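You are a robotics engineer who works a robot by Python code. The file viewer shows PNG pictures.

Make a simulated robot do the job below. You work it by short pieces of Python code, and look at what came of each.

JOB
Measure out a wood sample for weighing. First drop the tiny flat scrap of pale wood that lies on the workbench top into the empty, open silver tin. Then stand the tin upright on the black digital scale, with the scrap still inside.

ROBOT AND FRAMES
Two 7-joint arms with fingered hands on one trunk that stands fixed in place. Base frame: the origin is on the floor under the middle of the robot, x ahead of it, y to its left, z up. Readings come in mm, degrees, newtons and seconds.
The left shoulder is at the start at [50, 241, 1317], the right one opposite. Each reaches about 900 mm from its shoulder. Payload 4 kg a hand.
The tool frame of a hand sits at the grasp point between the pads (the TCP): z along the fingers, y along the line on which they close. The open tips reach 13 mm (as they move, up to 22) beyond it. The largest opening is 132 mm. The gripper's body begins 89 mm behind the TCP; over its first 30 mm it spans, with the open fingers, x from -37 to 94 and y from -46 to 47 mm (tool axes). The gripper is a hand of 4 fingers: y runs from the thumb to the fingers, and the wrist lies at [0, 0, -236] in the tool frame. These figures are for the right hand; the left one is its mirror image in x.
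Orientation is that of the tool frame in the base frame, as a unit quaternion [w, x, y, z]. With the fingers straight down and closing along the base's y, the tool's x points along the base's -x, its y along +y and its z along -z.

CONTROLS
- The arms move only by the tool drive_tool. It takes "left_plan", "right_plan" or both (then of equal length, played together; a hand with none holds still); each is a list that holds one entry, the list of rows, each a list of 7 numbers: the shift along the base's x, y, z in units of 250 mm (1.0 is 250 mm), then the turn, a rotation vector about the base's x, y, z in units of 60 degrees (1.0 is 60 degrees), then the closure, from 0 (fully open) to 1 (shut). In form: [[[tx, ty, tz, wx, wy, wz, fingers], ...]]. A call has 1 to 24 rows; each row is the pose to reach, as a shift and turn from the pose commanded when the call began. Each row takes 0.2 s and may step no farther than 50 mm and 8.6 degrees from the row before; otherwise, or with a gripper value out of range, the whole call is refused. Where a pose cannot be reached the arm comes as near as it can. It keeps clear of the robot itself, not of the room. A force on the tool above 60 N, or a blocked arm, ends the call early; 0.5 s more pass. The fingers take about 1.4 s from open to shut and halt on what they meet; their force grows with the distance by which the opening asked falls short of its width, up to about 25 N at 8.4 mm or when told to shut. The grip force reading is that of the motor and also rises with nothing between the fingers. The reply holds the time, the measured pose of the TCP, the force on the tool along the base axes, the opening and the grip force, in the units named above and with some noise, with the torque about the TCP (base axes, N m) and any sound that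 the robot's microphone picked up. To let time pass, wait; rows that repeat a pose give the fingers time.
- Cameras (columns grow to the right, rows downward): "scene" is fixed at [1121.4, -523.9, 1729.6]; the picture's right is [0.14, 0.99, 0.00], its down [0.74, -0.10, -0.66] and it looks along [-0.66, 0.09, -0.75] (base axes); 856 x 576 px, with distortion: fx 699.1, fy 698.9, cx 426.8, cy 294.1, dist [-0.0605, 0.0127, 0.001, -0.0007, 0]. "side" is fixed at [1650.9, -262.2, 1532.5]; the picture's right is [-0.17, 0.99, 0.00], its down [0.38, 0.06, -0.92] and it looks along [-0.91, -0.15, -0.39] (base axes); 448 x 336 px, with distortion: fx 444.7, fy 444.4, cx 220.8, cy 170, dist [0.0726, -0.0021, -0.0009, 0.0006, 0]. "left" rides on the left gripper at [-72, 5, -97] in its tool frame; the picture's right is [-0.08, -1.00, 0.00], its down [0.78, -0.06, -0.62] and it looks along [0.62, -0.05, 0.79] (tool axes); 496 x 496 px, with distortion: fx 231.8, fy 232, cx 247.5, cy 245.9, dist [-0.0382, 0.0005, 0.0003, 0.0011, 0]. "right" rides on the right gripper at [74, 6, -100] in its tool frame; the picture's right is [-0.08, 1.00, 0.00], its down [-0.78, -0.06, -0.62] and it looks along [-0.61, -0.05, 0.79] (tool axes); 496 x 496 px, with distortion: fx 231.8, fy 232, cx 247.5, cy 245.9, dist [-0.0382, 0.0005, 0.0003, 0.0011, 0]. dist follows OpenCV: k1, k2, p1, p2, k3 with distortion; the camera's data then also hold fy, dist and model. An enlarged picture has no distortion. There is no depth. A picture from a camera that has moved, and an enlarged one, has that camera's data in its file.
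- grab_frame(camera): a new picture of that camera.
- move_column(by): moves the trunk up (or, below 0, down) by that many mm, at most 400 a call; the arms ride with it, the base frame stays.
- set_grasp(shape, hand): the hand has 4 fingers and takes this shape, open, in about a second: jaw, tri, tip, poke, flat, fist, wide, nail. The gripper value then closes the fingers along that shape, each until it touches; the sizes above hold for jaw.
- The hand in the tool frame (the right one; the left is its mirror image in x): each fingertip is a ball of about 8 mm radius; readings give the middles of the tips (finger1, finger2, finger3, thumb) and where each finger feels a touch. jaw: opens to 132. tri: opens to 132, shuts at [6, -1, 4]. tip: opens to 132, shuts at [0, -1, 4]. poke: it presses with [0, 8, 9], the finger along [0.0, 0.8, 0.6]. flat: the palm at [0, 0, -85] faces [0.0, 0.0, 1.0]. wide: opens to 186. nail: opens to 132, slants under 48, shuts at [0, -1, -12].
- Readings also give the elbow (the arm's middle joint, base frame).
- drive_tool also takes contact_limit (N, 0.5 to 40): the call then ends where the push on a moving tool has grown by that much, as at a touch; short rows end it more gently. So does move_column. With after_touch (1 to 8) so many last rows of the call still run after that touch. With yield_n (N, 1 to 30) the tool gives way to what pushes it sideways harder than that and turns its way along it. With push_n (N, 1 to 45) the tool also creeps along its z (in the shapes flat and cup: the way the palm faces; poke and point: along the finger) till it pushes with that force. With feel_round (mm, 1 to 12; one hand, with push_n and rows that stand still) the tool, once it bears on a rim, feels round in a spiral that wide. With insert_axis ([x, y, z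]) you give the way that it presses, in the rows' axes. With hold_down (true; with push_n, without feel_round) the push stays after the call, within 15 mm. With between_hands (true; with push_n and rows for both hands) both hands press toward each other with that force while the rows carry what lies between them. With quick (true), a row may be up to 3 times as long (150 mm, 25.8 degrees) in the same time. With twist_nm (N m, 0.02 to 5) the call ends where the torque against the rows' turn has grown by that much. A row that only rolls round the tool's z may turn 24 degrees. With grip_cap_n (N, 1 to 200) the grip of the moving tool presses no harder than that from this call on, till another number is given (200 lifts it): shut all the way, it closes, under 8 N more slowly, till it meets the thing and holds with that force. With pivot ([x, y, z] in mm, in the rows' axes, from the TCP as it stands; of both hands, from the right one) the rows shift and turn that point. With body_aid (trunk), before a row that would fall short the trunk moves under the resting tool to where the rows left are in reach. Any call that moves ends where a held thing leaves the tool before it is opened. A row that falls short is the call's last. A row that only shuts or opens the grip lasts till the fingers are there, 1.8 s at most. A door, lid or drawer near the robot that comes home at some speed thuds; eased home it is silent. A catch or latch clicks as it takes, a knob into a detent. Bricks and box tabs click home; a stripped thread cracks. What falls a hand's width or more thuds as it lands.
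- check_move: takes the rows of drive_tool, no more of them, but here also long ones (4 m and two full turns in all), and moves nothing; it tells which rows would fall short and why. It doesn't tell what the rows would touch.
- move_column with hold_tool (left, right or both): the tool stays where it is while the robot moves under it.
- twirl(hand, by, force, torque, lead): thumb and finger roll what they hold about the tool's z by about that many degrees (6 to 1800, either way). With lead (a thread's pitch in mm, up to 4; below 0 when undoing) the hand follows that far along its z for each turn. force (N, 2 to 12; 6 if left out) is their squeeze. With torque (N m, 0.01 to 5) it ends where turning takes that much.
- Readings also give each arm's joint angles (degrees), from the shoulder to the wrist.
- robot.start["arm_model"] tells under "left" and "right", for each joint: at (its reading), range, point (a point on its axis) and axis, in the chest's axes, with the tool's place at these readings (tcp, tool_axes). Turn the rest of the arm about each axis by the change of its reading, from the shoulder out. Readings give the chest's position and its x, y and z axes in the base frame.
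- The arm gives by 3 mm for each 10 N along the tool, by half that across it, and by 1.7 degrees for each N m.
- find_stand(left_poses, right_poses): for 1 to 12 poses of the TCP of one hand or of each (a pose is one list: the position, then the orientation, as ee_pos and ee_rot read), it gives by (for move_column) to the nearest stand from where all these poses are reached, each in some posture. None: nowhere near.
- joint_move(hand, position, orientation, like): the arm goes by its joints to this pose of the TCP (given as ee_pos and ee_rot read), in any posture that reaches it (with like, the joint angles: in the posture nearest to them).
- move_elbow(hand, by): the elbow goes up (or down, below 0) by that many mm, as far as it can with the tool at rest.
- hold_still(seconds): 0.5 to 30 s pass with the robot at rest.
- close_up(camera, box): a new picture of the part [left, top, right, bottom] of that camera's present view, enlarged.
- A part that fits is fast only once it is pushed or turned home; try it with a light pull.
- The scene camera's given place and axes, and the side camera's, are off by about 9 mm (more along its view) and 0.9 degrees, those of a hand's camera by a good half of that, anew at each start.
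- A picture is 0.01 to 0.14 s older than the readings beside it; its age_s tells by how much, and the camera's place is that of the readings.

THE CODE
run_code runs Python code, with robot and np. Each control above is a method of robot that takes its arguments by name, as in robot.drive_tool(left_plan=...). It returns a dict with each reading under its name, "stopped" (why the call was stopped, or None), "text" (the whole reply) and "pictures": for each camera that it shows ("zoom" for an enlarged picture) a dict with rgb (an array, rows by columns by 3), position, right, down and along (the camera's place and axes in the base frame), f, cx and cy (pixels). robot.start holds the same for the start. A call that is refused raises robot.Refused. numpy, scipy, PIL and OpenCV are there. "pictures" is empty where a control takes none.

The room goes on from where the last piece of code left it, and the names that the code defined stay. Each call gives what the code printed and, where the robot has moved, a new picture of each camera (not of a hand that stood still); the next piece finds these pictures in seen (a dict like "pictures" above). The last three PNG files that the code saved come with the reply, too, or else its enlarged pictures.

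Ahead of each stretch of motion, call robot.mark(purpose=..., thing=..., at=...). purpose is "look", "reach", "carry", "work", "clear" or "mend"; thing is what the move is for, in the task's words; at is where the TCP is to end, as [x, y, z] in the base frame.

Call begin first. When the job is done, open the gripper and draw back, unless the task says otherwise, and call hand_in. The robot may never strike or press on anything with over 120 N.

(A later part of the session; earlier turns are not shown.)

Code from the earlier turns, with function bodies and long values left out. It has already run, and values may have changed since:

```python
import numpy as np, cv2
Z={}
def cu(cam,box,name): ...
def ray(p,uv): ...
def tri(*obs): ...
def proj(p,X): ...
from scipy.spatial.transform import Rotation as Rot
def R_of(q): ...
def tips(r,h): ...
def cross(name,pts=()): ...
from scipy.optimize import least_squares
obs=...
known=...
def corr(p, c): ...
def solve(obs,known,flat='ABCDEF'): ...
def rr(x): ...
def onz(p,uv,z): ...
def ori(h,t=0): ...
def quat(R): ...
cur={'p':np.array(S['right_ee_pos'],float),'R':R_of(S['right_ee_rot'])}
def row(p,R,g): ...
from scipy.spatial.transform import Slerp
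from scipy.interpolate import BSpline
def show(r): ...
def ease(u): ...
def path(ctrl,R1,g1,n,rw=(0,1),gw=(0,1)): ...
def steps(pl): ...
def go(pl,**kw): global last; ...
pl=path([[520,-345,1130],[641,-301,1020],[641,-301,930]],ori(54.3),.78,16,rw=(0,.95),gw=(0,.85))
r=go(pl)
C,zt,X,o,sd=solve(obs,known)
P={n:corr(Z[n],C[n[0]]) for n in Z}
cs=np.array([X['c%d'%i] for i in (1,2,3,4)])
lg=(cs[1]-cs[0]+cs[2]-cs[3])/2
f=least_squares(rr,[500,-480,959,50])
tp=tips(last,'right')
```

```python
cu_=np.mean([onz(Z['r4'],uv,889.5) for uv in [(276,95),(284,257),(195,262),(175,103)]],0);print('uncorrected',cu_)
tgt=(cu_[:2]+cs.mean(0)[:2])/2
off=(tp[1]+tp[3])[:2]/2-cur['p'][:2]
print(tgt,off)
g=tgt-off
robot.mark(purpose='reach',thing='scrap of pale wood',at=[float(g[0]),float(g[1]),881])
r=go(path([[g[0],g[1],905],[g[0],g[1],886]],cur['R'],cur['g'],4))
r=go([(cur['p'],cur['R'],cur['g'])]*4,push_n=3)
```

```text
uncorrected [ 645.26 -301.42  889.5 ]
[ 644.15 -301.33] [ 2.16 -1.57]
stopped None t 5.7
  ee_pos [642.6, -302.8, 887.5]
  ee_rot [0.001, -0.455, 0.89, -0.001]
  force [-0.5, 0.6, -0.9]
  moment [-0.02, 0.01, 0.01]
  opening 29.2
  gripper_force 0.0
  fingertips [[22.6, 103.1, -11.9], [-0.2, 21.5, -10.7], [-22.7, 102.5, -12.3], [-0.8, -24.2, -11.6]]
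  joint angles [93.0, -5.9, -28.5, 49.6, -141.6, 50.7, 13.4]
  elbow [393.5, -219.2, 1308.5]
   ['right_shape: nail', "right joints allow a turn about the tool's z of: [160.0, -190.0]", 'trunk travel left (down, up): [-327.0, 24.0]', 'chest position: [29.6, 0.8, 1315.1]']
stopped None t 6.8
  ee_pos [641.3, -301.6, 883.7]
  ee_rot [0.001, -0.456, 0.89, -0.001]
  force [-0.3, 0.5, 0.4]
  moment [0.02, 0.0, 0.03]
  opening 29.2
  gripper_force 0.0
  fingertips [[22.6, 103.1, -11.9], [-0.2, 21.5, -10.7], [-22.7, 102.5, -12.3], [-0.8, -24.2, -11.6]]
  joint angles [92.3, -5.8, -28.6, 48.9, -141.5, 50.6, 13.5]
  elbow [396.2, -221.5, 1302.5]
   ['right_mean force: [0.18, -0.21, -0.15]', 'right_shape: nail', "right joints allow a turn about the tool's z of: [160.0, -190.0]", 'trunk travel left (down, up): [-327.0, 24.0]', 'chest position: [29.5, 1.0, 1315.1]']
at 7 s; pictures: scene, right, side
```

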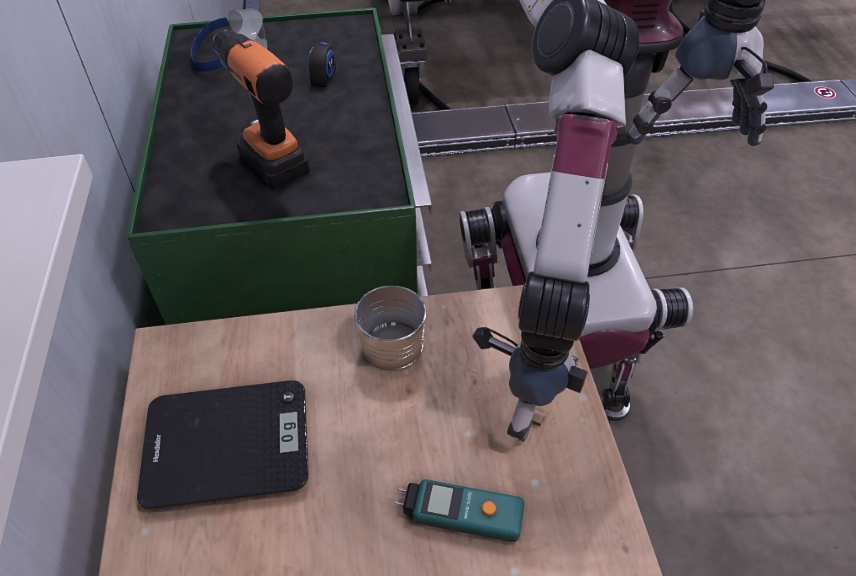

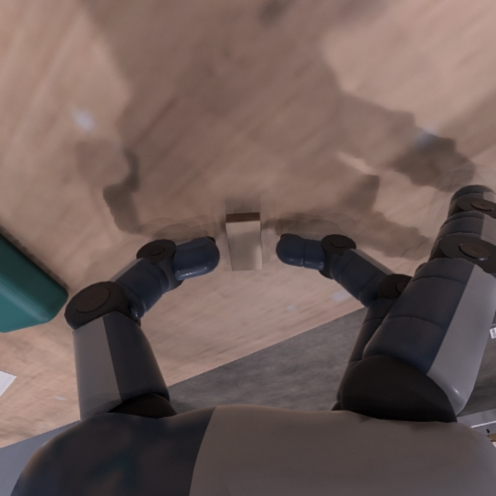

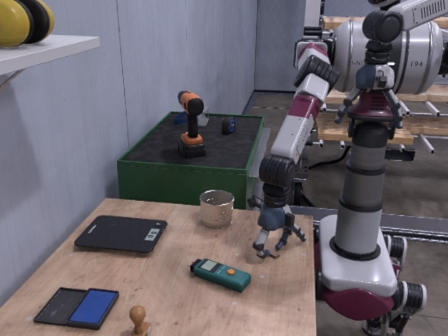

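```python
r=go([(cur['p'],cur['R'],cur['g'])]*6,push_n=3)
cu('right',[185,180,315,310],'r5')
```

```text
stopped None t 8.3
  ee_pos [642.4, -302.5, 876.2]
  ee_rot [0.001, -0.456, 0.89, -0.001]
  force [-0.4, 0.2, 3.2]
  moment [0.02, 0.01, -0.01]
  opening 29.2
  gripper_force 0.1
  fingertips [[22.6, 103.1, -11.9], [-0.2, 21.5, -10.7], [-22.7, 102.5, -12.3], [-0.8, -24.2, -11.6]]
  joint angles [91.2, -5.5, -28.7, 47.8, -141.4, 50.5, 13.8]
  elbow [394.8, -222.4, 1296.9]
   ['right_mean force: [-0.09, -0.12, 0.12]', 'right_shape: nail', 'right_touch: [-, [0.7, 17.8, -2.9], -, [-0.3, -23.8, -3.6]]', "right joints allow a turn about the tool's z of: [160.0, -190.0]", 'trunk travel left (down, up): [-327.0, 24.0]', 'chest position: [29.4, 1.1, 1315.2]']
at 8 s; pictures: scene, right, side, 030_zoom.png
```

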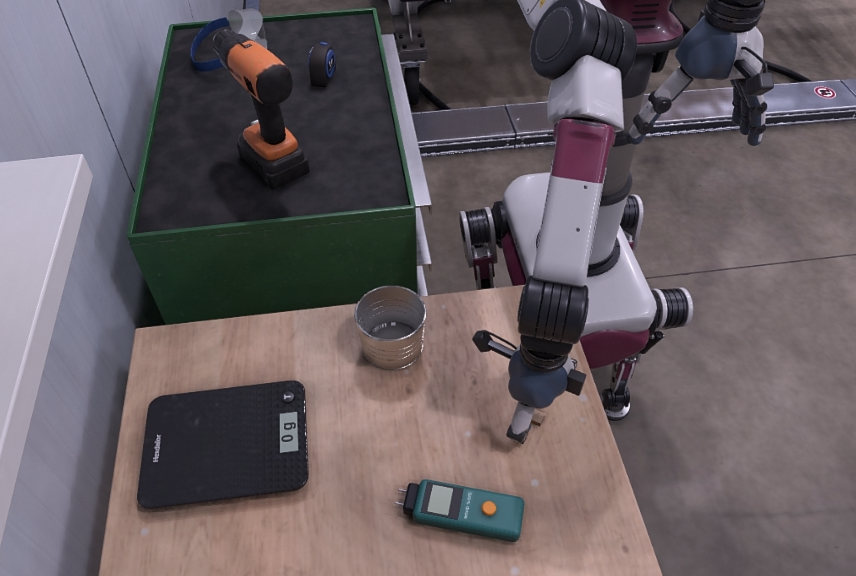

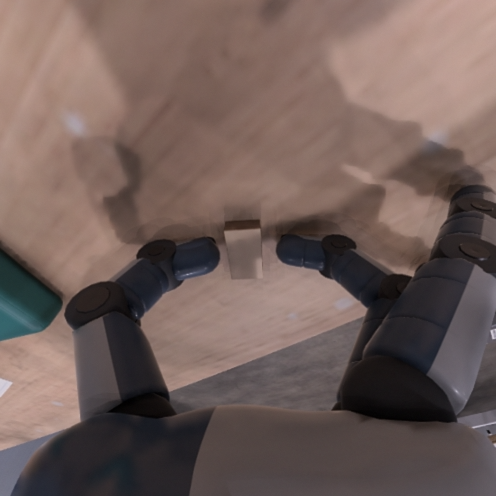

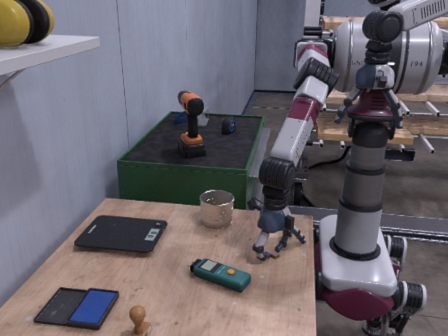

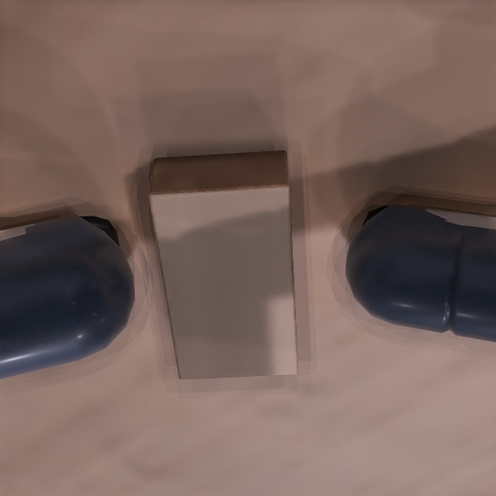

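```python
r=go([(cur['p'],cur['R'],1.0)],push_n=3,grip_cap_n=5)
print(r['text'])
if 10<r['right_opening']<20:
    robot.mark(purpose='carry',thing='scrap of pale wood',at=[491,-478,950])
    p0=cur['p'].copy()
    r=go([(p0+[0,0,8*i],cur['R'],1.0) for i in range(1,5)])
    cu('right',[185,180,315,310],'r6')
```

```text
stopped None t 9.0
  ee_pos [642.5, -302.6, 876.1]
  ee_rot [0.001, -0.456, 0.89, -0.001]
  force [0.6, -0.4, 2.4]
  moment [0.02, 0.0, 0.01]
  opening 19.7
  gripper_force 0.0
  fingertips [[22.6, 103.1, -11.9], [0.4, 16.0, -10.9], [-22.7, 102.5, -12.3], [-0.1, -18.7, -12.9]]
  joint angles [91.2, -5.6, -28.8, 47.8, -141.4, 50.4, 13.8]
  elbow [397.3, -221.8, 1297.4]
   ['right_shape: nail', 'right_touch: [-, [-0.1, 12.0, -7.1], -, [0.3, -18.2, -4.2]]', "right joints allow a turn about the tool's z of: [160.0, -190.0]", 'trunk travel left (down, up): [-327.0, 24.0]', 'chest position: [29.4, 1.1, 1315.1]']
t: 9.0
left_ee_pos: [454.7, -80.6, 1206.2]
left_ee_rot: [0.001, -0.001, 1.0, 0.0]
left_force: [0.3, -0.2, 0.0]
left_moment: [0.02, 0.0, 0.01]
left_opening: 131.9
left_gripper_force: 0.0
left_shape: jaw
left_fingertips: [[-22.7, 73.8, 5.3], [-0.3, 73.9, 5.5], [22.8, 74.0, 4.4], [0.4, -75.7, 4.2]]
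left_joint angles: [130.9, -3.2, 60.6, 84.3, 137.1, 70.3, -22.3]
left_elbow: [317.9, 192.3, 1525.0]
right_ee_pos: [642.5, -302.6, 876.1]
right_ee_rot: [0.001, -0.456, 0.89, -0.001]
right_force: [0.6, -0.4, 2.4]
right_moment: [0.02, 0.0, 0.01]
right_opening: 19.7
right_gripper_force: 0.0
right_shape: nail
right_fingertips: [[22.6, 103.1, -11.9], [0.4, 16.0, -10.9], [-22.7, 102.5, -12.3], [-0.1, -18.7, -12.9]]
right_touch: [-, [-0.1, 12.0, -7.1], -, [0.3, -18.2, -4.2]]
right_joint angles: [91.2, -5.6, -28.8, 47.8, -141.4, 50.4, 13.8]
right_elbow: [397.3, -221.8, 1297.4]
right joints allow a turn about the tool's z of: [160.0, -190.0]
trunk travel left (down, up): [-327.0, 24.0]
chest position: [29.4, 1.1, 1315.1]
chest axes: [[1.0, 0.0, -0.0003], [0.0, 1.0, -0.0001], [0.0003, 0.0001, 1.0]]
stopped None t 10.3
  ee_pos [642.8, -302.4, 908.0]
  ee_rot [0.001, -0.456, 0.89, -0.001]
  force [0.0, -0.3, 0.6]
  moment [-0.01, 0.0, 0.02]
  opening 14.2
  gripper_force 4.8
  fingertips [[22.7, 86.9, 0.3], [0.5, 14.3, -10.3], [-23.3, 86.3, -0.2], [-0.4, -18.9, -13.2]]
  joint angles [95.9, -6.7, -29.0, 52.5, -140.9, 51.2, 12.2]
  elbow [392.9, -214.8, 1322.0]
   ['right_shape: nail', 'right_touch: [-, [1.0, 8.1, -10.9], -, [0.3, -9.9, -11.5]]', "right joints allow a turn about the tool's z of: [160.0, -190.0]", 'trunk travel left (down, up): [-327.0, 24.0]', 'chest position: [29.5, 1.0, 1315.1]']
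at 10 s; pictures: scene, right, side, 034_zoom.png
```

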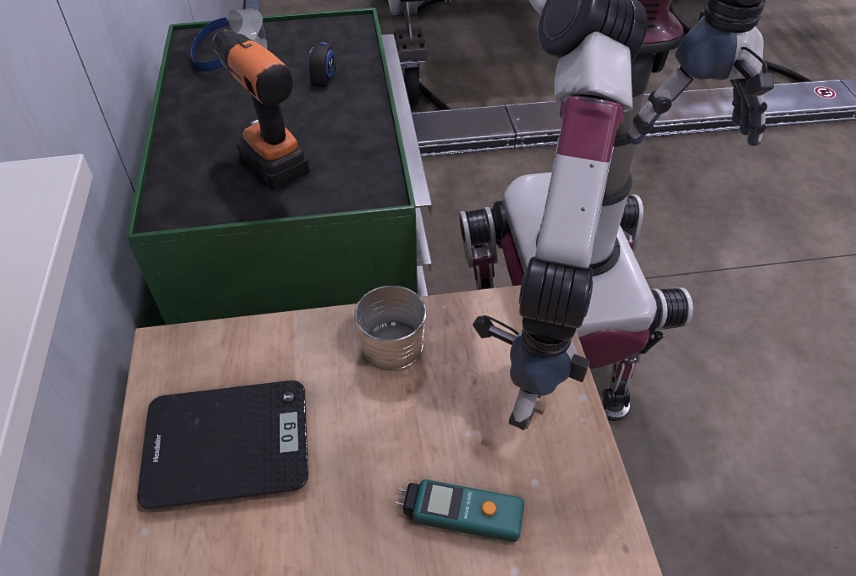

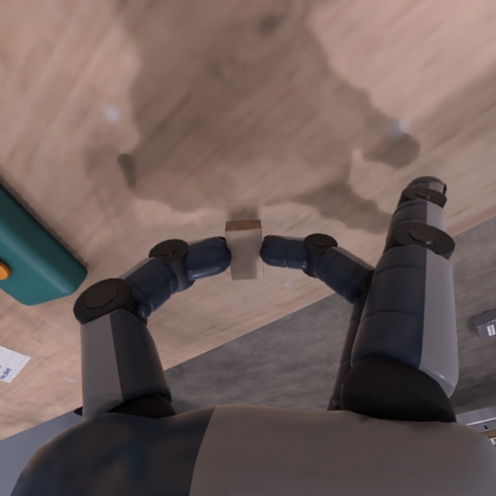

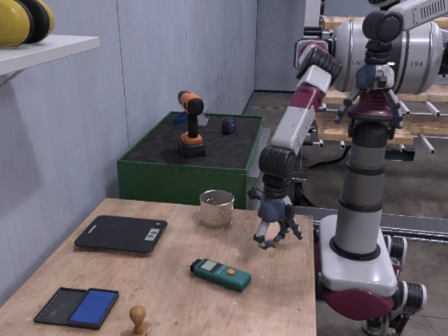

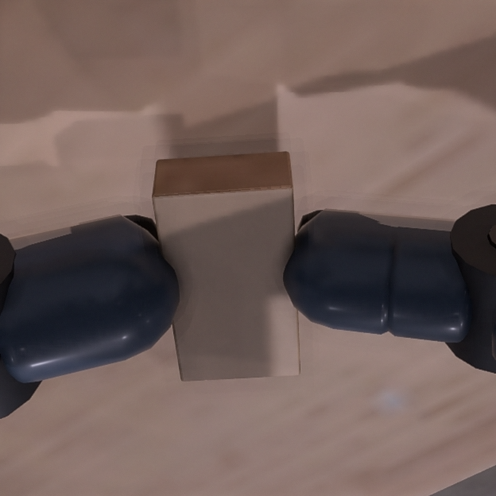

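```python
robot.mark(purpose='carry',thing='scrap of pale wood',at=[492,-479,957])
pl=path([[640,-306,985],[560,-400,1020],[492,-479,1020],[492,-479,980]],ori(-20),1.0,14,rw=(0.03,.97))
print(steps(pl));print([p.round(0).tolist() for p,_,_ in pl])
ck=robot.check_move(right_plan=[[row(*a) for a in pl]]);print(ck['text'])
if 'every row' in ck['text']: r=go(pl)
```

```text
(np.float64(33.26605128937106), np.float64(8.597872997786725))
[[642.0, -303.0, 912.0], [641.0, -304.0, 924.0], [638.0, -308.0, 942.0], [631.0, -317.0, 963.0], [618.0, -332.0, 983.0], [599.0, -354.0, 998.0], [579.0, -378.0, 1007.0], [557.0, -403.0, 1013.0], [537.0, -427.0, 1016.0], [518.0, -449.0, 1015.0], [503.0, -466.0, 1008.0], [494.0, -476.0, 996.0], [492.0, -479.0, 984.0], [492.0, -479.0, 980.0]]
every row is in reach
right fingertips at the last pose, as now bent (base frame): [[500.0, -389.0, 980.0], [497.0, -466.0, 991.0], [543.0, -405.0, 980.0], [486.0, -496.0, 993.0]]
stopped None t 13.5
  ee_pos [491.9, -478.9, 979.3]
  ee_rot [0.0, 0.174, 0.985, -0.001]
  force [-0.6, 0.1, 0.1]
  moment [0.0, 0.01, 0.02]
  opening 14.2
  gripper_force 4.8
  fingertips [[23.5, 84.8, 0.6], [0.5, 14.3, -10.3], [-23.6, 85.1, 1.2], [-0.4, -18.9, -13.2]]
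  joint angles [112.3, 1.4, -41.1, 89.4, -123.0, 45.5, 43.3]
  elbow [377.7, -268.9, 1427.6]
   ['right_shape: nail', 'right_touch: [-, [-0.8, 8.8, -11.2], -, [-0.1, -9.7, -11.6]]', "right joints allow a turn about the tool's z of: [130.0, -240.0]", 'trunk travel left (down, up): [-327.0, 24.0]', 'chest position: [29.8, -0.4, 1316.8]']
at 14 s; pictures: scene, right, side
```

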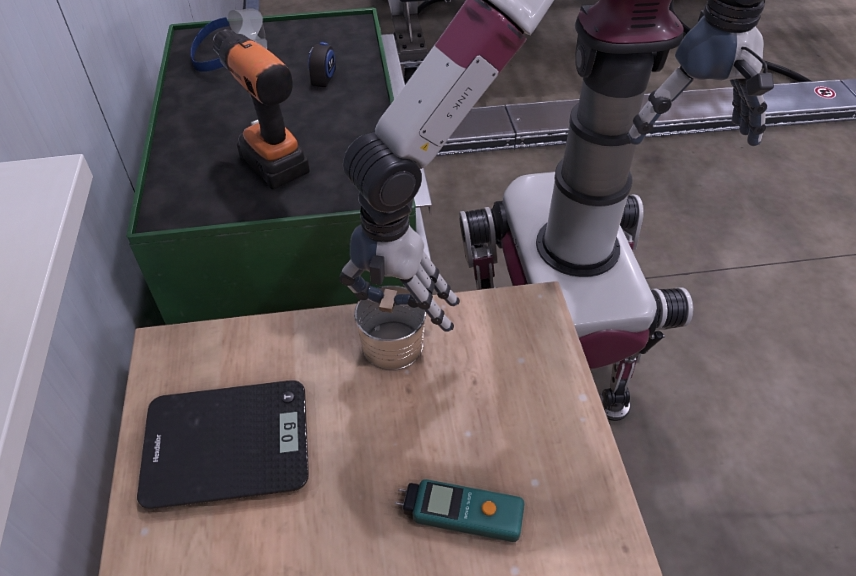

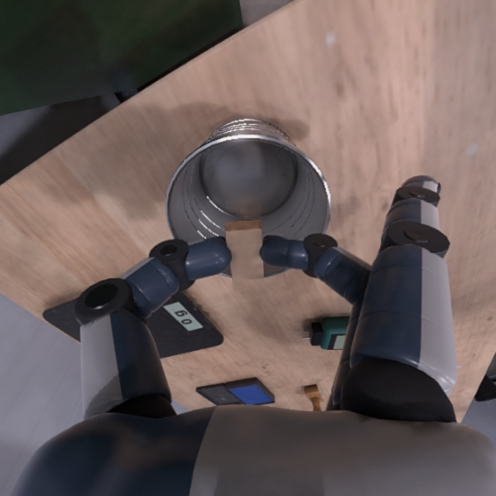

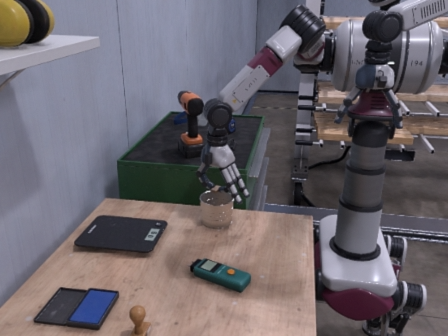

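```python
h=seen['right']
rp=[(249,135),(166,205),(331,205),(190,156),(308,155)]
for nm,p in [('raw',h),('corr',corr(h,C['r']))]:
    f=least_squares(lambda x:[np.linalg.norm(onz(p,uv,958.4)[:2]-x[:2])-x[2] for uv in rp],[492,-480,50]);print(nm,f.x,f.fun)
cu('right',[150,105,350,305],'r7')
cu('side',[180,160,260,235],'d7')
```

```text
raw [ 494.67 -479.55   50.04] [-0.28  0.09 -0.19 -0.04  0.41]
corr [ 494.95 -477.58   51.46] [-0.29  0.12 -0.22 -0.07  0.48]
at 14 s; pictures: 039_zoom.png, 040_zoom.png
```

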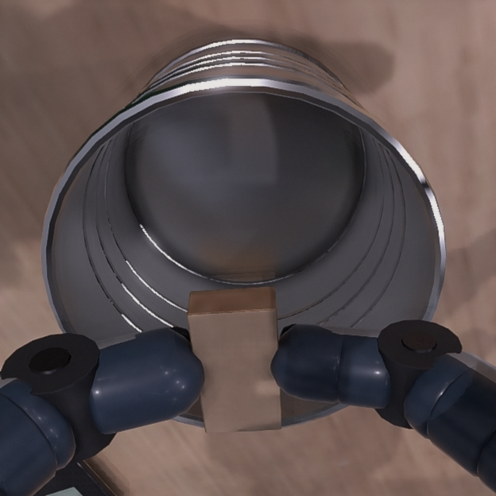

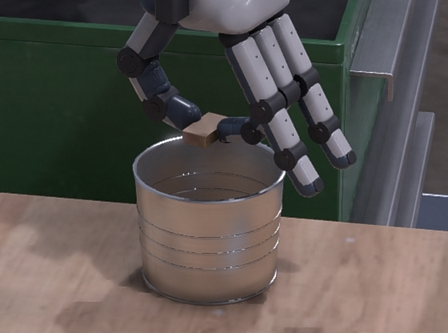

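```python
robot.mark(purpose='carry',thing='scrap of pale wood',at=[494.5,-478.5,956])
r=go(path([[494.5,-478.5,970],[494.5,-478.5,956]],cur['R'],1.0,3))
robot.mark(purpose='clear',thing='scrap of pale wood',at=[494.5,-478.5,956])
r=go([(cur['p'],cur['R'],0.72)])
cu('right',[150,120,350,320],'r8')
```

```text
stopped None t 14.5
  ee_pos [495.7, -479.8, 955.8]
  ee_rot [-0.001, 0.173, 0.985, 0.004]
  force [0.8, 0.1, -0.5]
  moment [0.0, 0.01, 0.01]
  opening 14.2
  gripper_force 5.0
  fingertips [[23.5, 84.8, 0.6], [0.5, 14.3, -10.3], [-23.6, 85.1, 1.2], [-0.4, -18.9, -13.2]]
  joint angles [110.2, 3.4, -38.8, 87.4, -123.2, 43.5, 43.6]
  elbow [380.5, -279.2, 1411.4]
   ['right_shape: nail', 'right_touch: [-, [-0.3, 8.0, -11.1], -, [-0.2, -9.7, -11.5]]', "right joints allow a turn about the tool's z of: [130.0, -240.0]", 'trunk travel left (down, up): [-327.0, 24.0]', 'chest position: [29.9, -0.2, 1316.5]']
stopped None t 16.2
  ee_pos [495.6, -479.8, 955.9]
  ee_rot [0.0, 0.173, 0.985, 0.004]
  force [-0.3, -0.6, -0.6]
  moment [-0.02, -0.02, 0.0]
  opening 36.9
  gripper_force 0.1
  fingertips [[23.0, 95.9, -6.7], [0.5, 25.8, -10.6], [-22.3, 96.9, -7.3], [0.1, -28.3, -12.7]]
  joint angles [110.2, 3.4, -38.8, 87.4, -123.2, 43.5, 43.5]
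  elbow [380.5, -279.2, 1411.4]
   ['right_mean force: [-0.1, -0.18, 0.07]', 'right_shape: nail', "right joints allow a turn about the tool's z of: [130.0, -240.0]", 'trunk travel left (down, up): [-327.0, 24.0]', 'chest position: [29.8, -0.3, 1316.5]']
at 16 s; pictures: scene, right, side, 043_zoom.png
```

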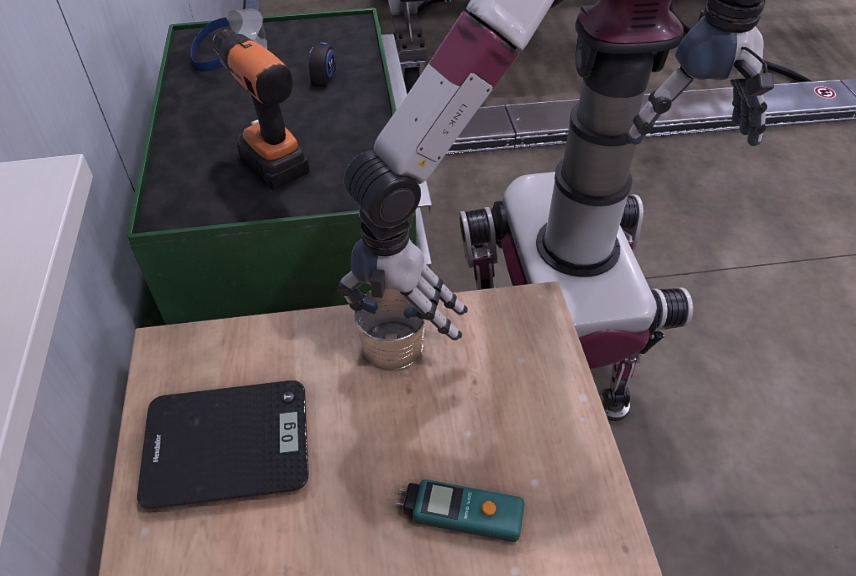

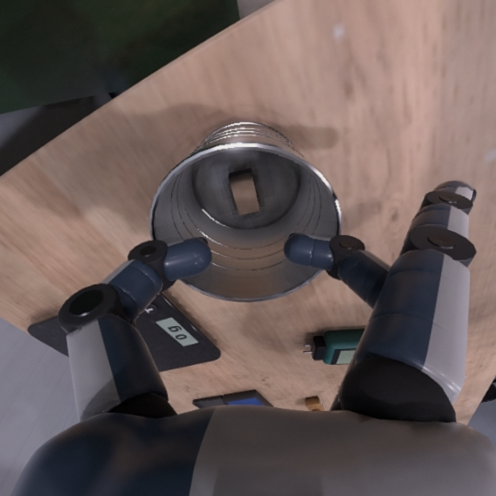

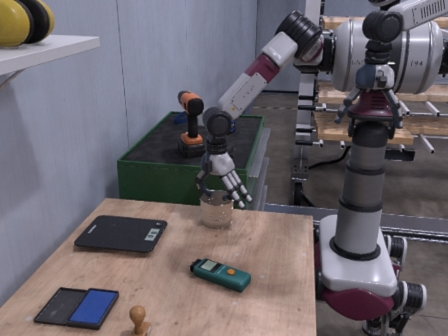

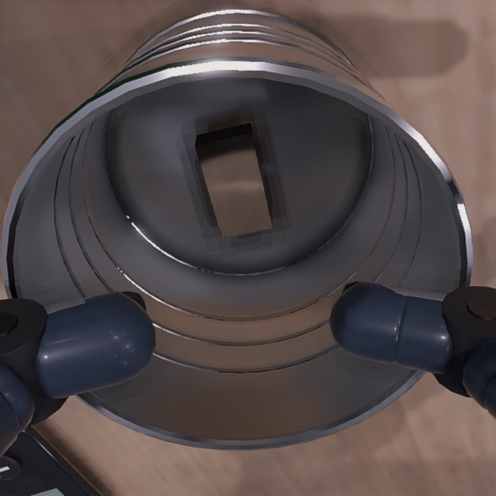

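```python
h=seen['right']
rp=[(247,143),(150,225),(342,222),(246,301),(180,165),(312,165)]
for nm,p in [('raw',h),('corr',corr(h,C['r']))]:
    f=least_squares(lambda x:[np.linalg.norm(onz(p,uv,958.4)[:2]-x[:2])-x[2] for uv in rp],[492,-480,50]);print(nm,f.x,f.fun)
print([ (k,X[k].round(1)) for k in X if k.startswith('lcd') or k=='T'],zt)
print([onz(P['s2'],uv,X['lcd1'][2]).round(0) for uv in [(160,135),(714,68),(730,452),(110,535)]])
for t in (25,30,35,40):
    plan=[([485,-474,1000],ori(-27,t*.7),0),([492,-478,933],ori(-30,t),0),([492,-478,990],ori(-30,t),0),([625,-728,985],ori(-40,t),0),([625,-728,945],ori(-40,t),0),([570,-682,1060],ori(-40,t),0)]
    print(t,robot.check_move(right_plan=[[row(*a) for a in plan]])['text'])
    w=np.array([625,-728,948])-ori(-40,t).apply([0,0,236]);print(np.linalg.norm(w-[50,-241,1317]))
```

```text
raw [ 492.41 -477.74   48.95] [-0.07  0.2   0.18 -0.13 -0.11 -0.07]
corr [ 493.05 -475.87   50.57] [-0.14  0.33  0.25 -0.2  -0.19 -0.04]
[('lcd1', array([ 597.2, -645.4,  899.9])), ('lcd2', array([ 597.3, -621.4,  899.8])), ('lcd3', array([ 657.1, -621.6,  899.9])), ('lcd4', array([ 656.9, -645.4,  899.8])), ('T', array([ 572.5, -633.6,  902.2]))] 882.0039380458429
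[array([ 544., -827.,  900.]), array([ 545., -610.,  900.]), array([ 712., -610.,  900.]), array([ 711., -826.,  900.])]
25 right hand would fall short: row 5 (row 5: the arm is stretched; short by 39.0 mm and 0.0 degrees; another posture of the arm reaches the last pose; with body_aid the robot looks for a place from which the rows are in reach)
right fingertips at the last pose, as now bent (base frame): [[613.0, -593.0, 1056.0], [583.0, -659.0, 1070.0], [645.0, -620.0, 1076.0], [547.0, -701.0, 1071.0]]
671.932688636493
30 every row is in reach
right fingertips at the last pose, as now bent (base frame): [[613.0, -593.0, 1054.0], [582.0, -658.0, 1069.0], [644.0, -619.0, 1077.0], [546.0, -700.0, 1071.0]]
656.4967562645936
35 every row is in reach
right fingertips at the last pose, as now bent (base frame): [[614.0, -594.0, 1052.0], [582.0, -658.0, 1069.0], [643.0, -618.0, 1079.0], [546.0, -699.0, 1070.0]]
642.6381313494772
40 every row is in reach
right fingertips at the last pose, as now bent (base frame): [[614.0, -594.0, 1050.0], [581.0, -657.0, 1068.0], [641.0, -617.0, 1080.0], [545.0, -699.0, 1070.0]]
630.5694979165363
at 16 s; pictures: scene, side
```

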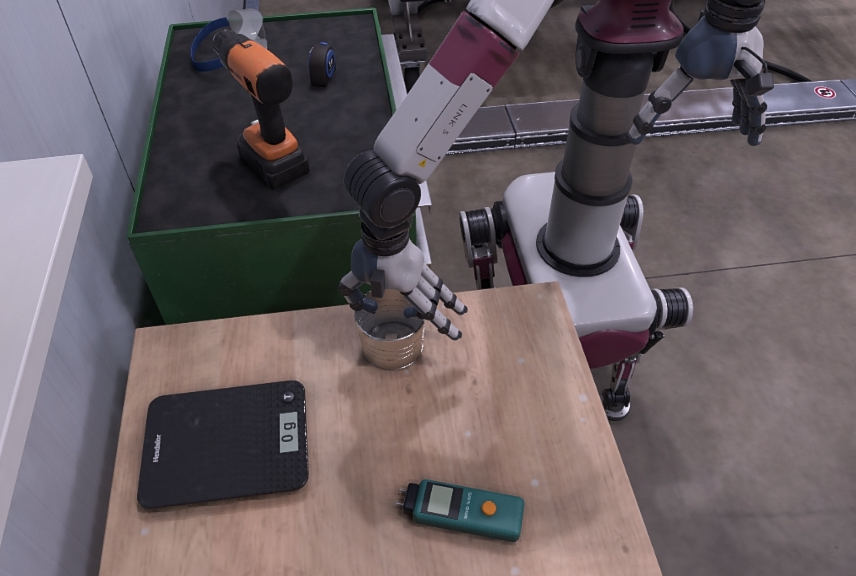

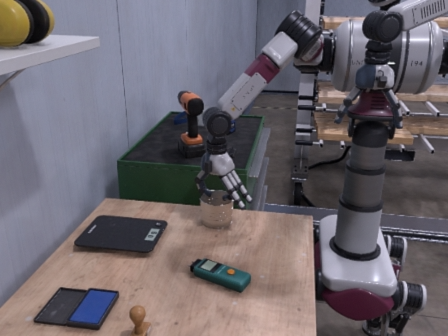

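```python
tin=np.array([493,-478.5]);Rg=ori(-30,36);zg=Rg.apply([0,0,1])
G=np.r_[tin-5*zg[:2],934]
robot.mark(purpose='reach',thing='silver tin',at=G.tolist())
pre=G-zg*55+[0,0,18]
pl=path([[492,-477,990],pre],Rg,0.0,8,rw=(0,1),gw=(.45,1));print(steps(pl),pre,[(p.round(0).tolist(),round(g,2)) for p,_,g in pl])
r=go(pl,grip_cap_n=10)
r=robot.set_grasp(shape='jaw',hand='right');show(r);cur['g']=0
```

```text
(np.float64(11.093499129686158), np.float64(6.996055283439685)) [ 462.46 -460.87  996.5 ] [([494.0, -478.0, 958.0], 0.72), ([493.0, -478.0, 965.0], 0.72), ([491.0, -476.0, 974.0], 0.72), ([485.0, -473.0, 983.0], 0.65), ([478.0, -469.0, 990.0], 0.41), ([470.0, -465.0, 994.0], 0.2), ([465.0, -462.0, 996.0], 0.05), ([462.0, -461.0, 996.0], 0.0)]
stopped None t 18.6
  ee_pos [462.8, -461.4, 996.3]
  ee_rot [0.297, 0.246, 0.919, -0.079]
  force [0.5, 0.1, 0.2]
  moment [0.0, 0.03, 0.0]
  opening 131.2
  gripper_force 0.0
  fingertips [[23.4, 100.4, -9.8], [0.6, 74.1, 5.3], [-22.6, 99.4, -9.2], [-0.9, -73.9, 4.2]]
  joint angles [138.6, 60.2, 1.8, 126.3, -146.8, -48.8, 27.3]
  elbow [185.7, -539.5, 1426.6]
   ['right_shape: nail', "right joints allow a turn about the tool's z of: [170.0, -240.0]", 'trunk travel left (down, up): [-327.0, 24.0]', 'chest position: [28.3, -0.3, 1315.9]']
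stopped None t 19.5
  ee_pos [462.7, -461.4, 995.9]
  ee_rot [0.296, 0.246, 0.919, -0.08]
  force [0.5, 0.0, 0.4]
  moment [0.01, -0.02, 0.0]
  opening 132.1
  gripper_force 0.0
  fingertips [[22.3, 74.5, 6.7], [0.6, 74.1, 5.3], [-22.3, 73.9, 7.6], [0.0, -75.9, 3.5]]
  joint angles [138.6, 60.2, 1.8, 126.3, -146.7, -48.7, 27.2]
  elbow [185.7, -539.5, 1426.6]
   ['right_shape: jaw', 'trunk travel left (down, up): [-327.0, 24.0]', 'chest position: [28.3, -0.4, 1315.9]']
at 20 s; pictures: scene, right, side
```

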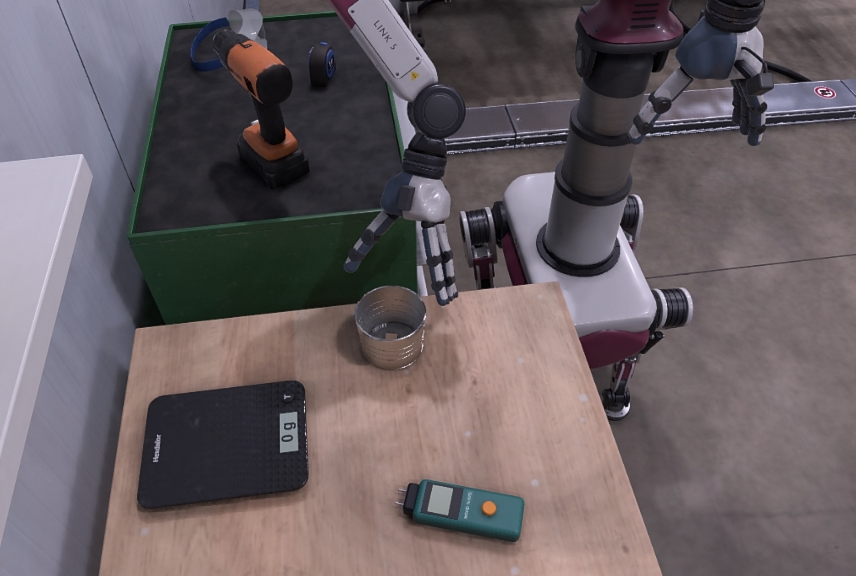

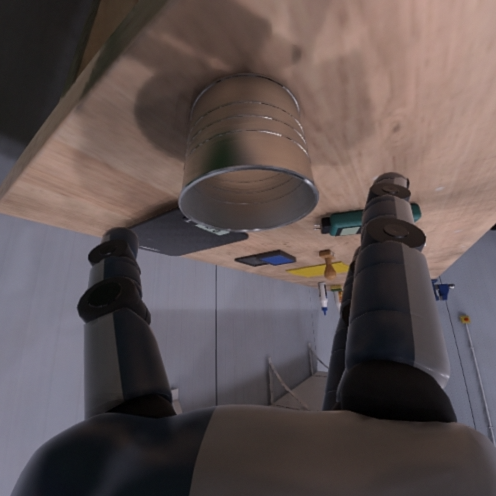

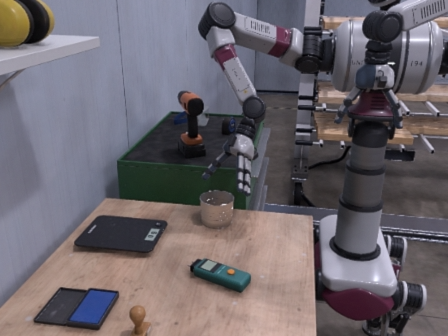

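```python
h=seen['right']
rp=[(249,165),(178,203),(320,197),(249,234)]
for nm,p in [('raw',h),('corr',corr(h,C['r']))]:
    f=least_squares(lambda x:[np.linalg.norm(onz(p,uv,958.4)[:2]-x[:2])-x[2] for uv in rp],[492,-480,50]);print(nm,f.x,f.fun)
yg=Rg.apply([0,1,0]);print('lateral',(f.x[:2]-tin)@yg[:2])
if abs((f.x[:2]-tin)@yg[:2])<5:
    G2=G+yg*0.7
    r=go(path([G2],Rg,0.05,6))
    r=go([(cur['p'],Rg,0.4)],grip_cap_n=10)
    print(r['text'])
```

```text
raw [ 500.72 -484.37   54.53] [ 2.36 -1.79 -1.78  1.21]
corr [ 499.85 -481.65   54.99] [ 2.09 -1.58 -1.59  1.09]
lateral 0.6911820079770485
stopped None t 21.2
  ee_pos [491.5, -476.9, 934.3]
  ee_rot [0.299, 0.246, 0.919, -0.078]
  force [-0.5, -0.3, 0.3]
  moment [-0.01, 0.01, 0.01]
  opening 125.1
  gripper_force 0.0
  fingertips [[23.7, 69.1, 6.1], [0.3, 67.6, 6.3], [-22.8, 69.0, 5.6], [0.1, -68.3, 5.5]]
  joint angles [119.5, 58.4, 12.3, 114.7, -153.4, -44.7, 32.9]
  elbow [227.0, -530.3, 1379.8]
   ['right_shape: jaw', "right joints allow a turn about the tool's z of: [160.0, -230.0]", 'trunk travel left (down, up): [-327.0, 24.0]', 'chest position: [28.3, -0.4, 1315.9]']
stopped None t 22.7
  ee_pos [491.3, -477.0, 934.3]
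  ee_rot [0.299, 0.246, 0.918, -0.08]
  force [0.3, 1.2, 0.1]
  moment [0.02, -0.04, -0.01]
  opening 85.5
  gripper_force 9.4
  fingertips [[22.7, 47.3, 5.2], [-0.8, 51.1, 5.1], [-23.4, 48.6, 4.1], [0.0, -56.5, 3.9]]
  joint angles [119.6, 58.5, 12.3, 114.7, -153.4, -44.6, 32.9]
  elbow [227.0, -530.3, 1379.8]
   ['right_mean force: [-0.19, -0.01, -0.06]', 'right_shape: jaw', 'right_touch: [[19.5, 41.4, 6.9], [-0.6, 45.9, 4.9], [-21.7, 42.6, 4.1], [-0.4, -49.9, -4.4]]', "right joints allow a turn about the tool's z of: [160.0, -230.0]", 'trunk travel left (down, up): [-327.0, 24.0]', 'chest position: [28.3, -0.4, 1315.9]']
t: 22.7
left_ee_pos: [454.9, -80.6, 1206.1]
left_ee_rot: [0.001, -0.001, 1.0, 0.0]
left_force: [-0.6, 0.2, 0.2]
left_mean force: [0.02, -0.27, -0.22]
left_moment: [0.01, 0.0, 0.0]
left_opening: 131.9
left_gripper_force: 0.0
left_shape: jaw
left_fingertips: [[-22.7, 73.8, 5.3], [-0.3, 73.9, 5.5], [22.8, 74.0, 4.4], [0.4, -75.7, 4.2]]
left_joint angles: [130.8, -3.2, 60.6, 84.3, 137.0, 70.2, -22.2]
left_elbow: [317.1, 193.2, 1527.4]
right_ee_pos: [491.3, -477.0, 934.3]
right_ee_rot: [0.299, 0.246, 0.918, -0.08]
right_force: [0.3, 1.2, 0.1]
right_mean force: [-0.19, -0.01, -0.06]
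right_moment: [0.02, -0.04, -0.01]
right_opening: 85.5
right_gripper_force: 9.4
right_shape: jaw
right_fingertips: [[22.7, 47.3, 5.2], [-0.8, 51.1, 5.1], [-23.4, 48.6, 4.1], [0.0, -56.5, 3.9]]
right_touch: [[19.5, 41.4, 6.9], [-0.6, 45.9, 4.9], [-21.7, 42.6, 4.1], [-0.4, -49.9, -4.4]]
right_joint angles: [119.6, 58.5, 12.3, 114.7, -153.4, -44.6, 32.9]
right_elbow: [227.0, -530.3, 1379.8]
right joints allow a turn about the tool's z of: [160.0, -230.0]
trunk travel left (down, up): [-327.0, 24.0]
chest position: [28.3, -0.4, 1315.9]
chest axes: [[1.0, 0.0, -0.0005], [0.0, 1.0, 0.0], [0.0005, 0.0, 1.0]]
at 23 s; pictures: scene, right, side
```

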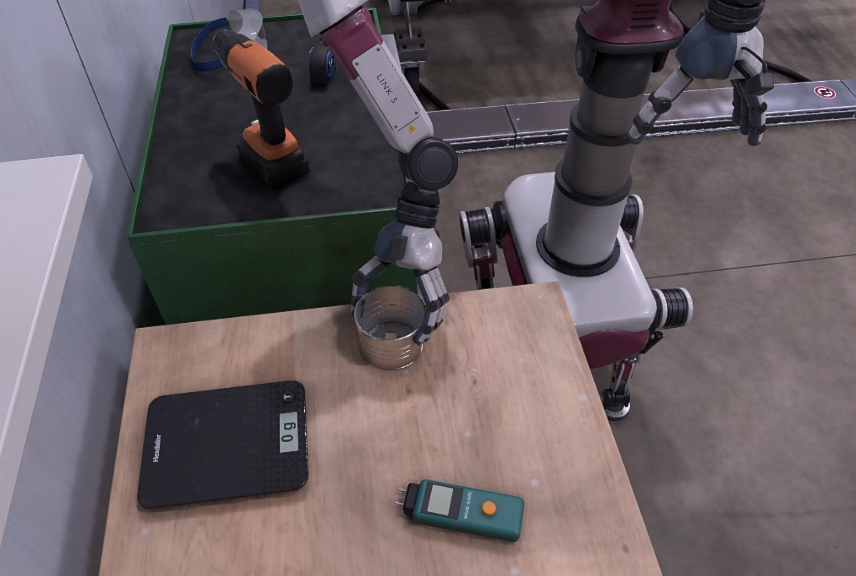

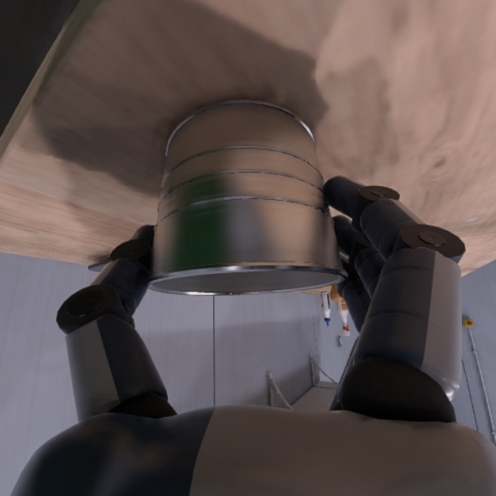

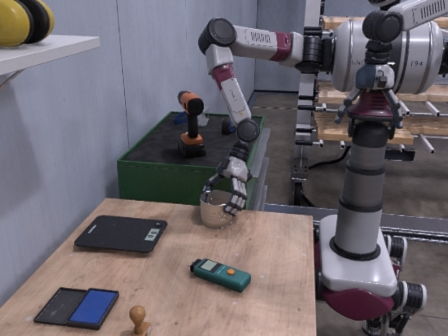

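```python
Rp=ori(-40,36)
robot.mark(purpose='carry',thing='silver tin',at=[627,-724,952])
pl=path([[492,-478,1000],[560,-600,1010],[627,-724,1005],[627,-724,966]],Rp,0.4,16,rw=(.1,.9))
print(steps(pl));print([p.round(0).tolist() for p,_,_ in pl])
ck=robot.check_move(right_plan=[[row(*a) for a in pl+[(np.array([627,-724,946]),Rp,.4)]]]);print(ck['text'])
if 'every row' in ck['text']:
    r=go(pl)
    cu('side',[70,160,190,260],'d8');cu('scene',[120,330,330,520],'s8')
```

```text
(np.float64(32.16322122713416), np.float64(1.1925429984879083))
[[491.0, -477.0, 938.0], [492.0, -478.0, 948.0], [494.0, -482.0, 963.0], [500.0, -493.0, 980.0], [511.0, -512.0, 993.0], [524.0, -536.0, 1001.0], [539.0, -563.0, 1005.0], [555.0, -592.0, 1006.0], [570.0, -620.0, 1006.0], [585.0, -647.0, 1006.0], [599.0, -672.0, 1004.0], [611.0, -694.0, 999.0], [620.0, -711.0, 990.0], [625.0, -721.0, 979.0], [627.0, -724.0, 970.0], [627.0, -724.0, 966.0]]
every row is in reach
right fingertips at the last pose, as now bent (base frame): [[645.0, -678.0, 928.0], [662.0, -687.0, 942.0], [674.0, -701.0, 955.0], [592.0, -769.0, 942.0]]
stopped None t 26.2
  ee_pos [626.4, -721.6, 968.3]
  ee_rot [0.288, 0.323, 0.895, -0.105]
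  force [0.3, 0.1, -1.5]
  moment [0.0, 0.04, 0.03]
  opening 84.3
  gripper_force 10.1
  fingertips [[22.7, 47.3, 5.2], [-0.8, 51.1, 5.1], [-22.8, 47.2, 5.2], [0.1, -56.8, 3.0]]
  joint angles [96.8, 51.2, 25.8, 45.7, -61.6, -22.7, -56.4]
  elbow [274.8, -500.0, 1316.9]
   ['right_shape: jaw', 'right_touch: [[19.8, 42.7, 6.7], [-0.9, 45.0, 5.0], [-21.1, 42.9, 3.3], [0.3, -50.1, -5.7]]', "right joints allow a turn about the tool's z of: [290.0, -120.0]", 'trunk travel left (down, up): [-327.0, 24.0]', 'chest position: [28.4, -0.5, 1316.2]']
at 26 s; pictures: scene, right, side, 058_zoom.png, 059_zoom.png
```

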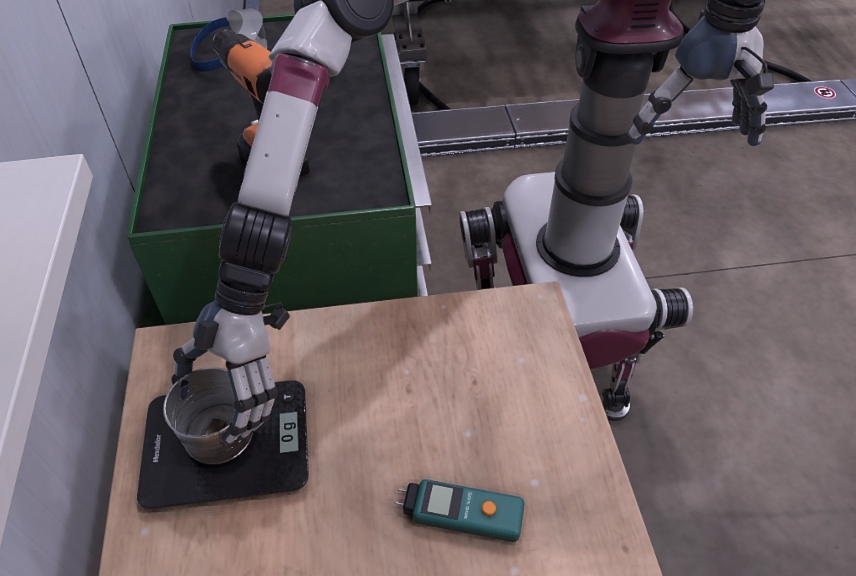

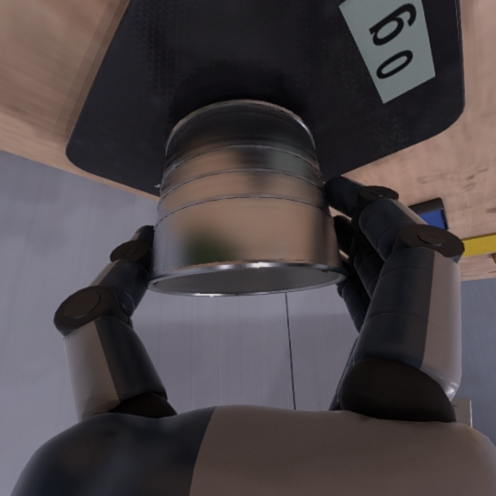

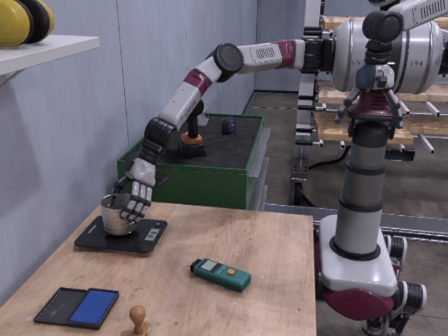

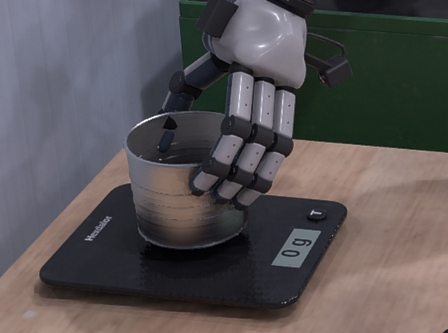

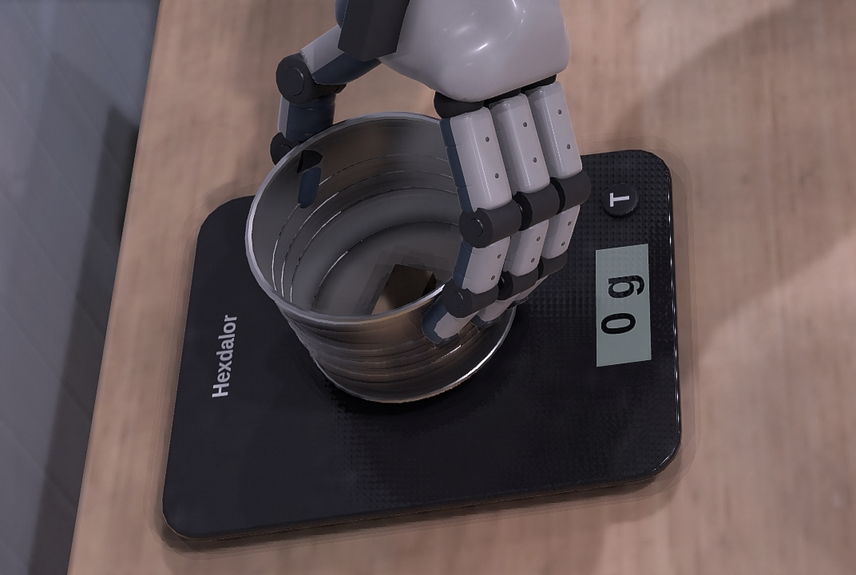

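```python
p0=cur['p'].copy()
r=go([(p0+[0,0,-d],Rp,0.4) for d in (4,8,11,13.5,16,18,20)],contact_limit=3)
cu('scene',[120,330,330,520],'s9')
```

```text
stopped stopped in row 6 (right hand): the force on the tool changed by as much as was asked; the commanded pose now lies on the row's line, as far along as the tool got t 27.9
  ee_pos [625.4, -722.2, 952.7]
  ee_rot [0.29, 0.324, 0.895, -0.105]
  force [0.1, 0.8, 0.2]
  moment [0.03, -0.01, -0.03]
  opening 83.6
  gripper_force 9.7
  fingertips [[22.7, 47.3, 5.2], [0.0, 49.8, 5.0], [-22.8, 47.2, 5.2], [0.1, -56.8, 3.0]]
  joint angles [93.3, 50.7, 28.0, 43.1, -59.7, -22.1, -58.4]
  elbow [280.3, -497.5, 1301.7]
   ['right_shape: jaw', 'right_touch: [[20.6, 42.1, 7.5], [-1.4, 44.4, 4.2], [-22.2, 43.2, 3.6], [0.0, -49.8, -5.7]]', "right joints allow a turn about the tool's z of: [290.0, -120.0]", 'trunk travel left (down, up): [-327.0, 24.0]', 'chest position: [28.1, -0.2, 1316.2]', "stopped in row 6 (right hand): the force on the tool changed by as much as was asked; the commanded pose now lies on the row's line, as far along as the tool got"]
at 28 s; pictures: scene, right, side, 062_zoom.png
```

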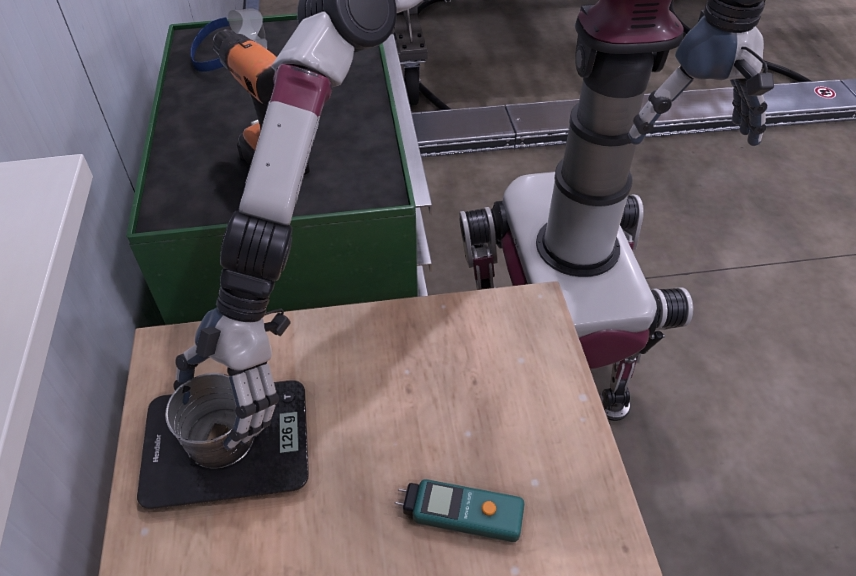

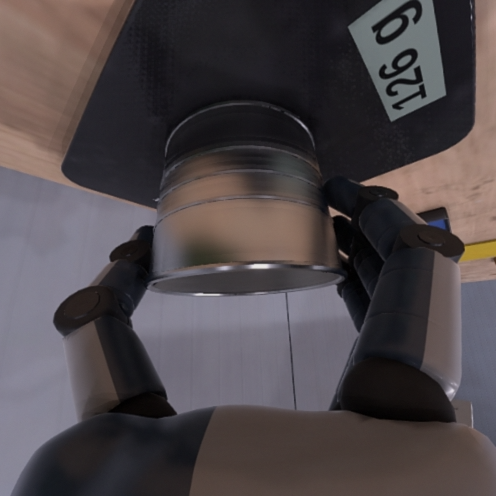

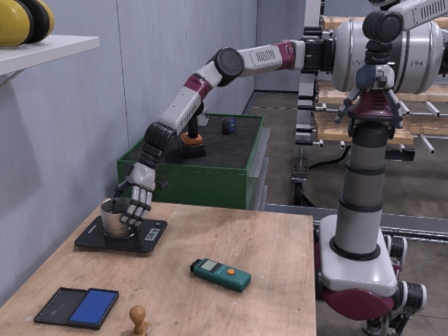

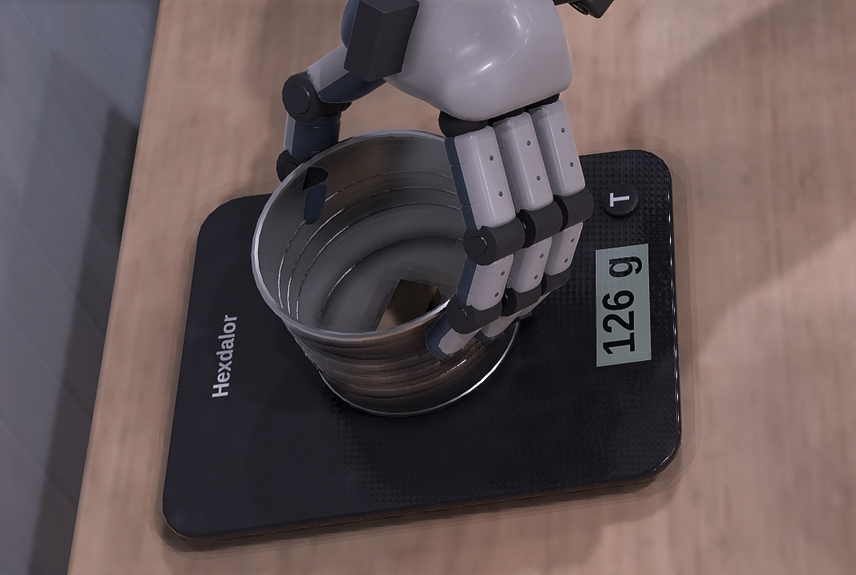

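```python
zp=Rp.apply([0,0,1]);p0=cur['p'].copy();end=p0-zp*120+[0,0,25]
robot.mark(purpose='clear',thing='silver tin',at=end.tolist())
r=go([(p0,cur['R'],0.0)])
if r['right_opening']>125:
    pl=path([p0-zp*60+[0,0,8],end],Rp,0.0,8);print(steps(pl))
    r=go(pl)
    cu('scene',[120,330,330,520],'s10');cu('side',[70,170,190,260],'d10')
```

```text
stopped None t 29.3
  ee_pos [625.5, -722.4, 952.4]
  ee_rot [0.289, 0.324, 0.895, -0.106]
  force [-0.6, -0.2, -0.1]
  moment [0.0, 0.01, 0.0]
  opening 132.0
  gripper_force 0.0
  fingertips [[23.3, 73.5, 4.6], [-1.1, 74.1, 6.7], [-23.3, 73.8, 6.2], [-0.9, -75.8, 4.1]]
  joint angles [93.3, 50.6, 27.9, 43.1, -59.8, -22.1, -58.2]
  elbow [281.3, -498.5, 1300.4]
   ['right_mean force: [-0.06, -0.24, 0.04]', 'right_shape: jaw', "right joints allow a turn about the tool's z of: [290.0, -120.0]", 'trunk travel left (down, up): [-327.0, 24.0]', 'chest position: [28.3, -0.4, 1316.2]']
(np.float64(26.43604111850345), np.float64(0.0409294698466265))
stopped None t 31.3
  ee_pos [573.3, -679.9, 1076.5]
  ee_rot [0.292, 0.326, 0.893, -0.107]
  force [-0.7, -0.7, 0.4]
  moment [-0.01, 0.01, -0.03]
  opening 131.3
  gripper_force 0.1
  fingertips [[23.3, 73.5, 4.6], [-1.1, 74.1, 6.7], [-22.7, 73.9, 5.2], [0.6, -75.0, 3.5]]
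  joint angles [136.3, 47.8, -8.1, 79.9, -78.8, -19.5, -29.5]
  elbow [229.2, -499.3, 1458.7]
   ['right_shape: jaw', "right joints allow a turn about the tool's z of: [320.0, -140.0]", 'trunk travel left (down, up): [-327.0, 24.0]', 'chest position: [28.3, -0.4, 1315.5]']
at 31 s; pictures: scene, right, side, 066_zoom.png, 067_zoom.png
```

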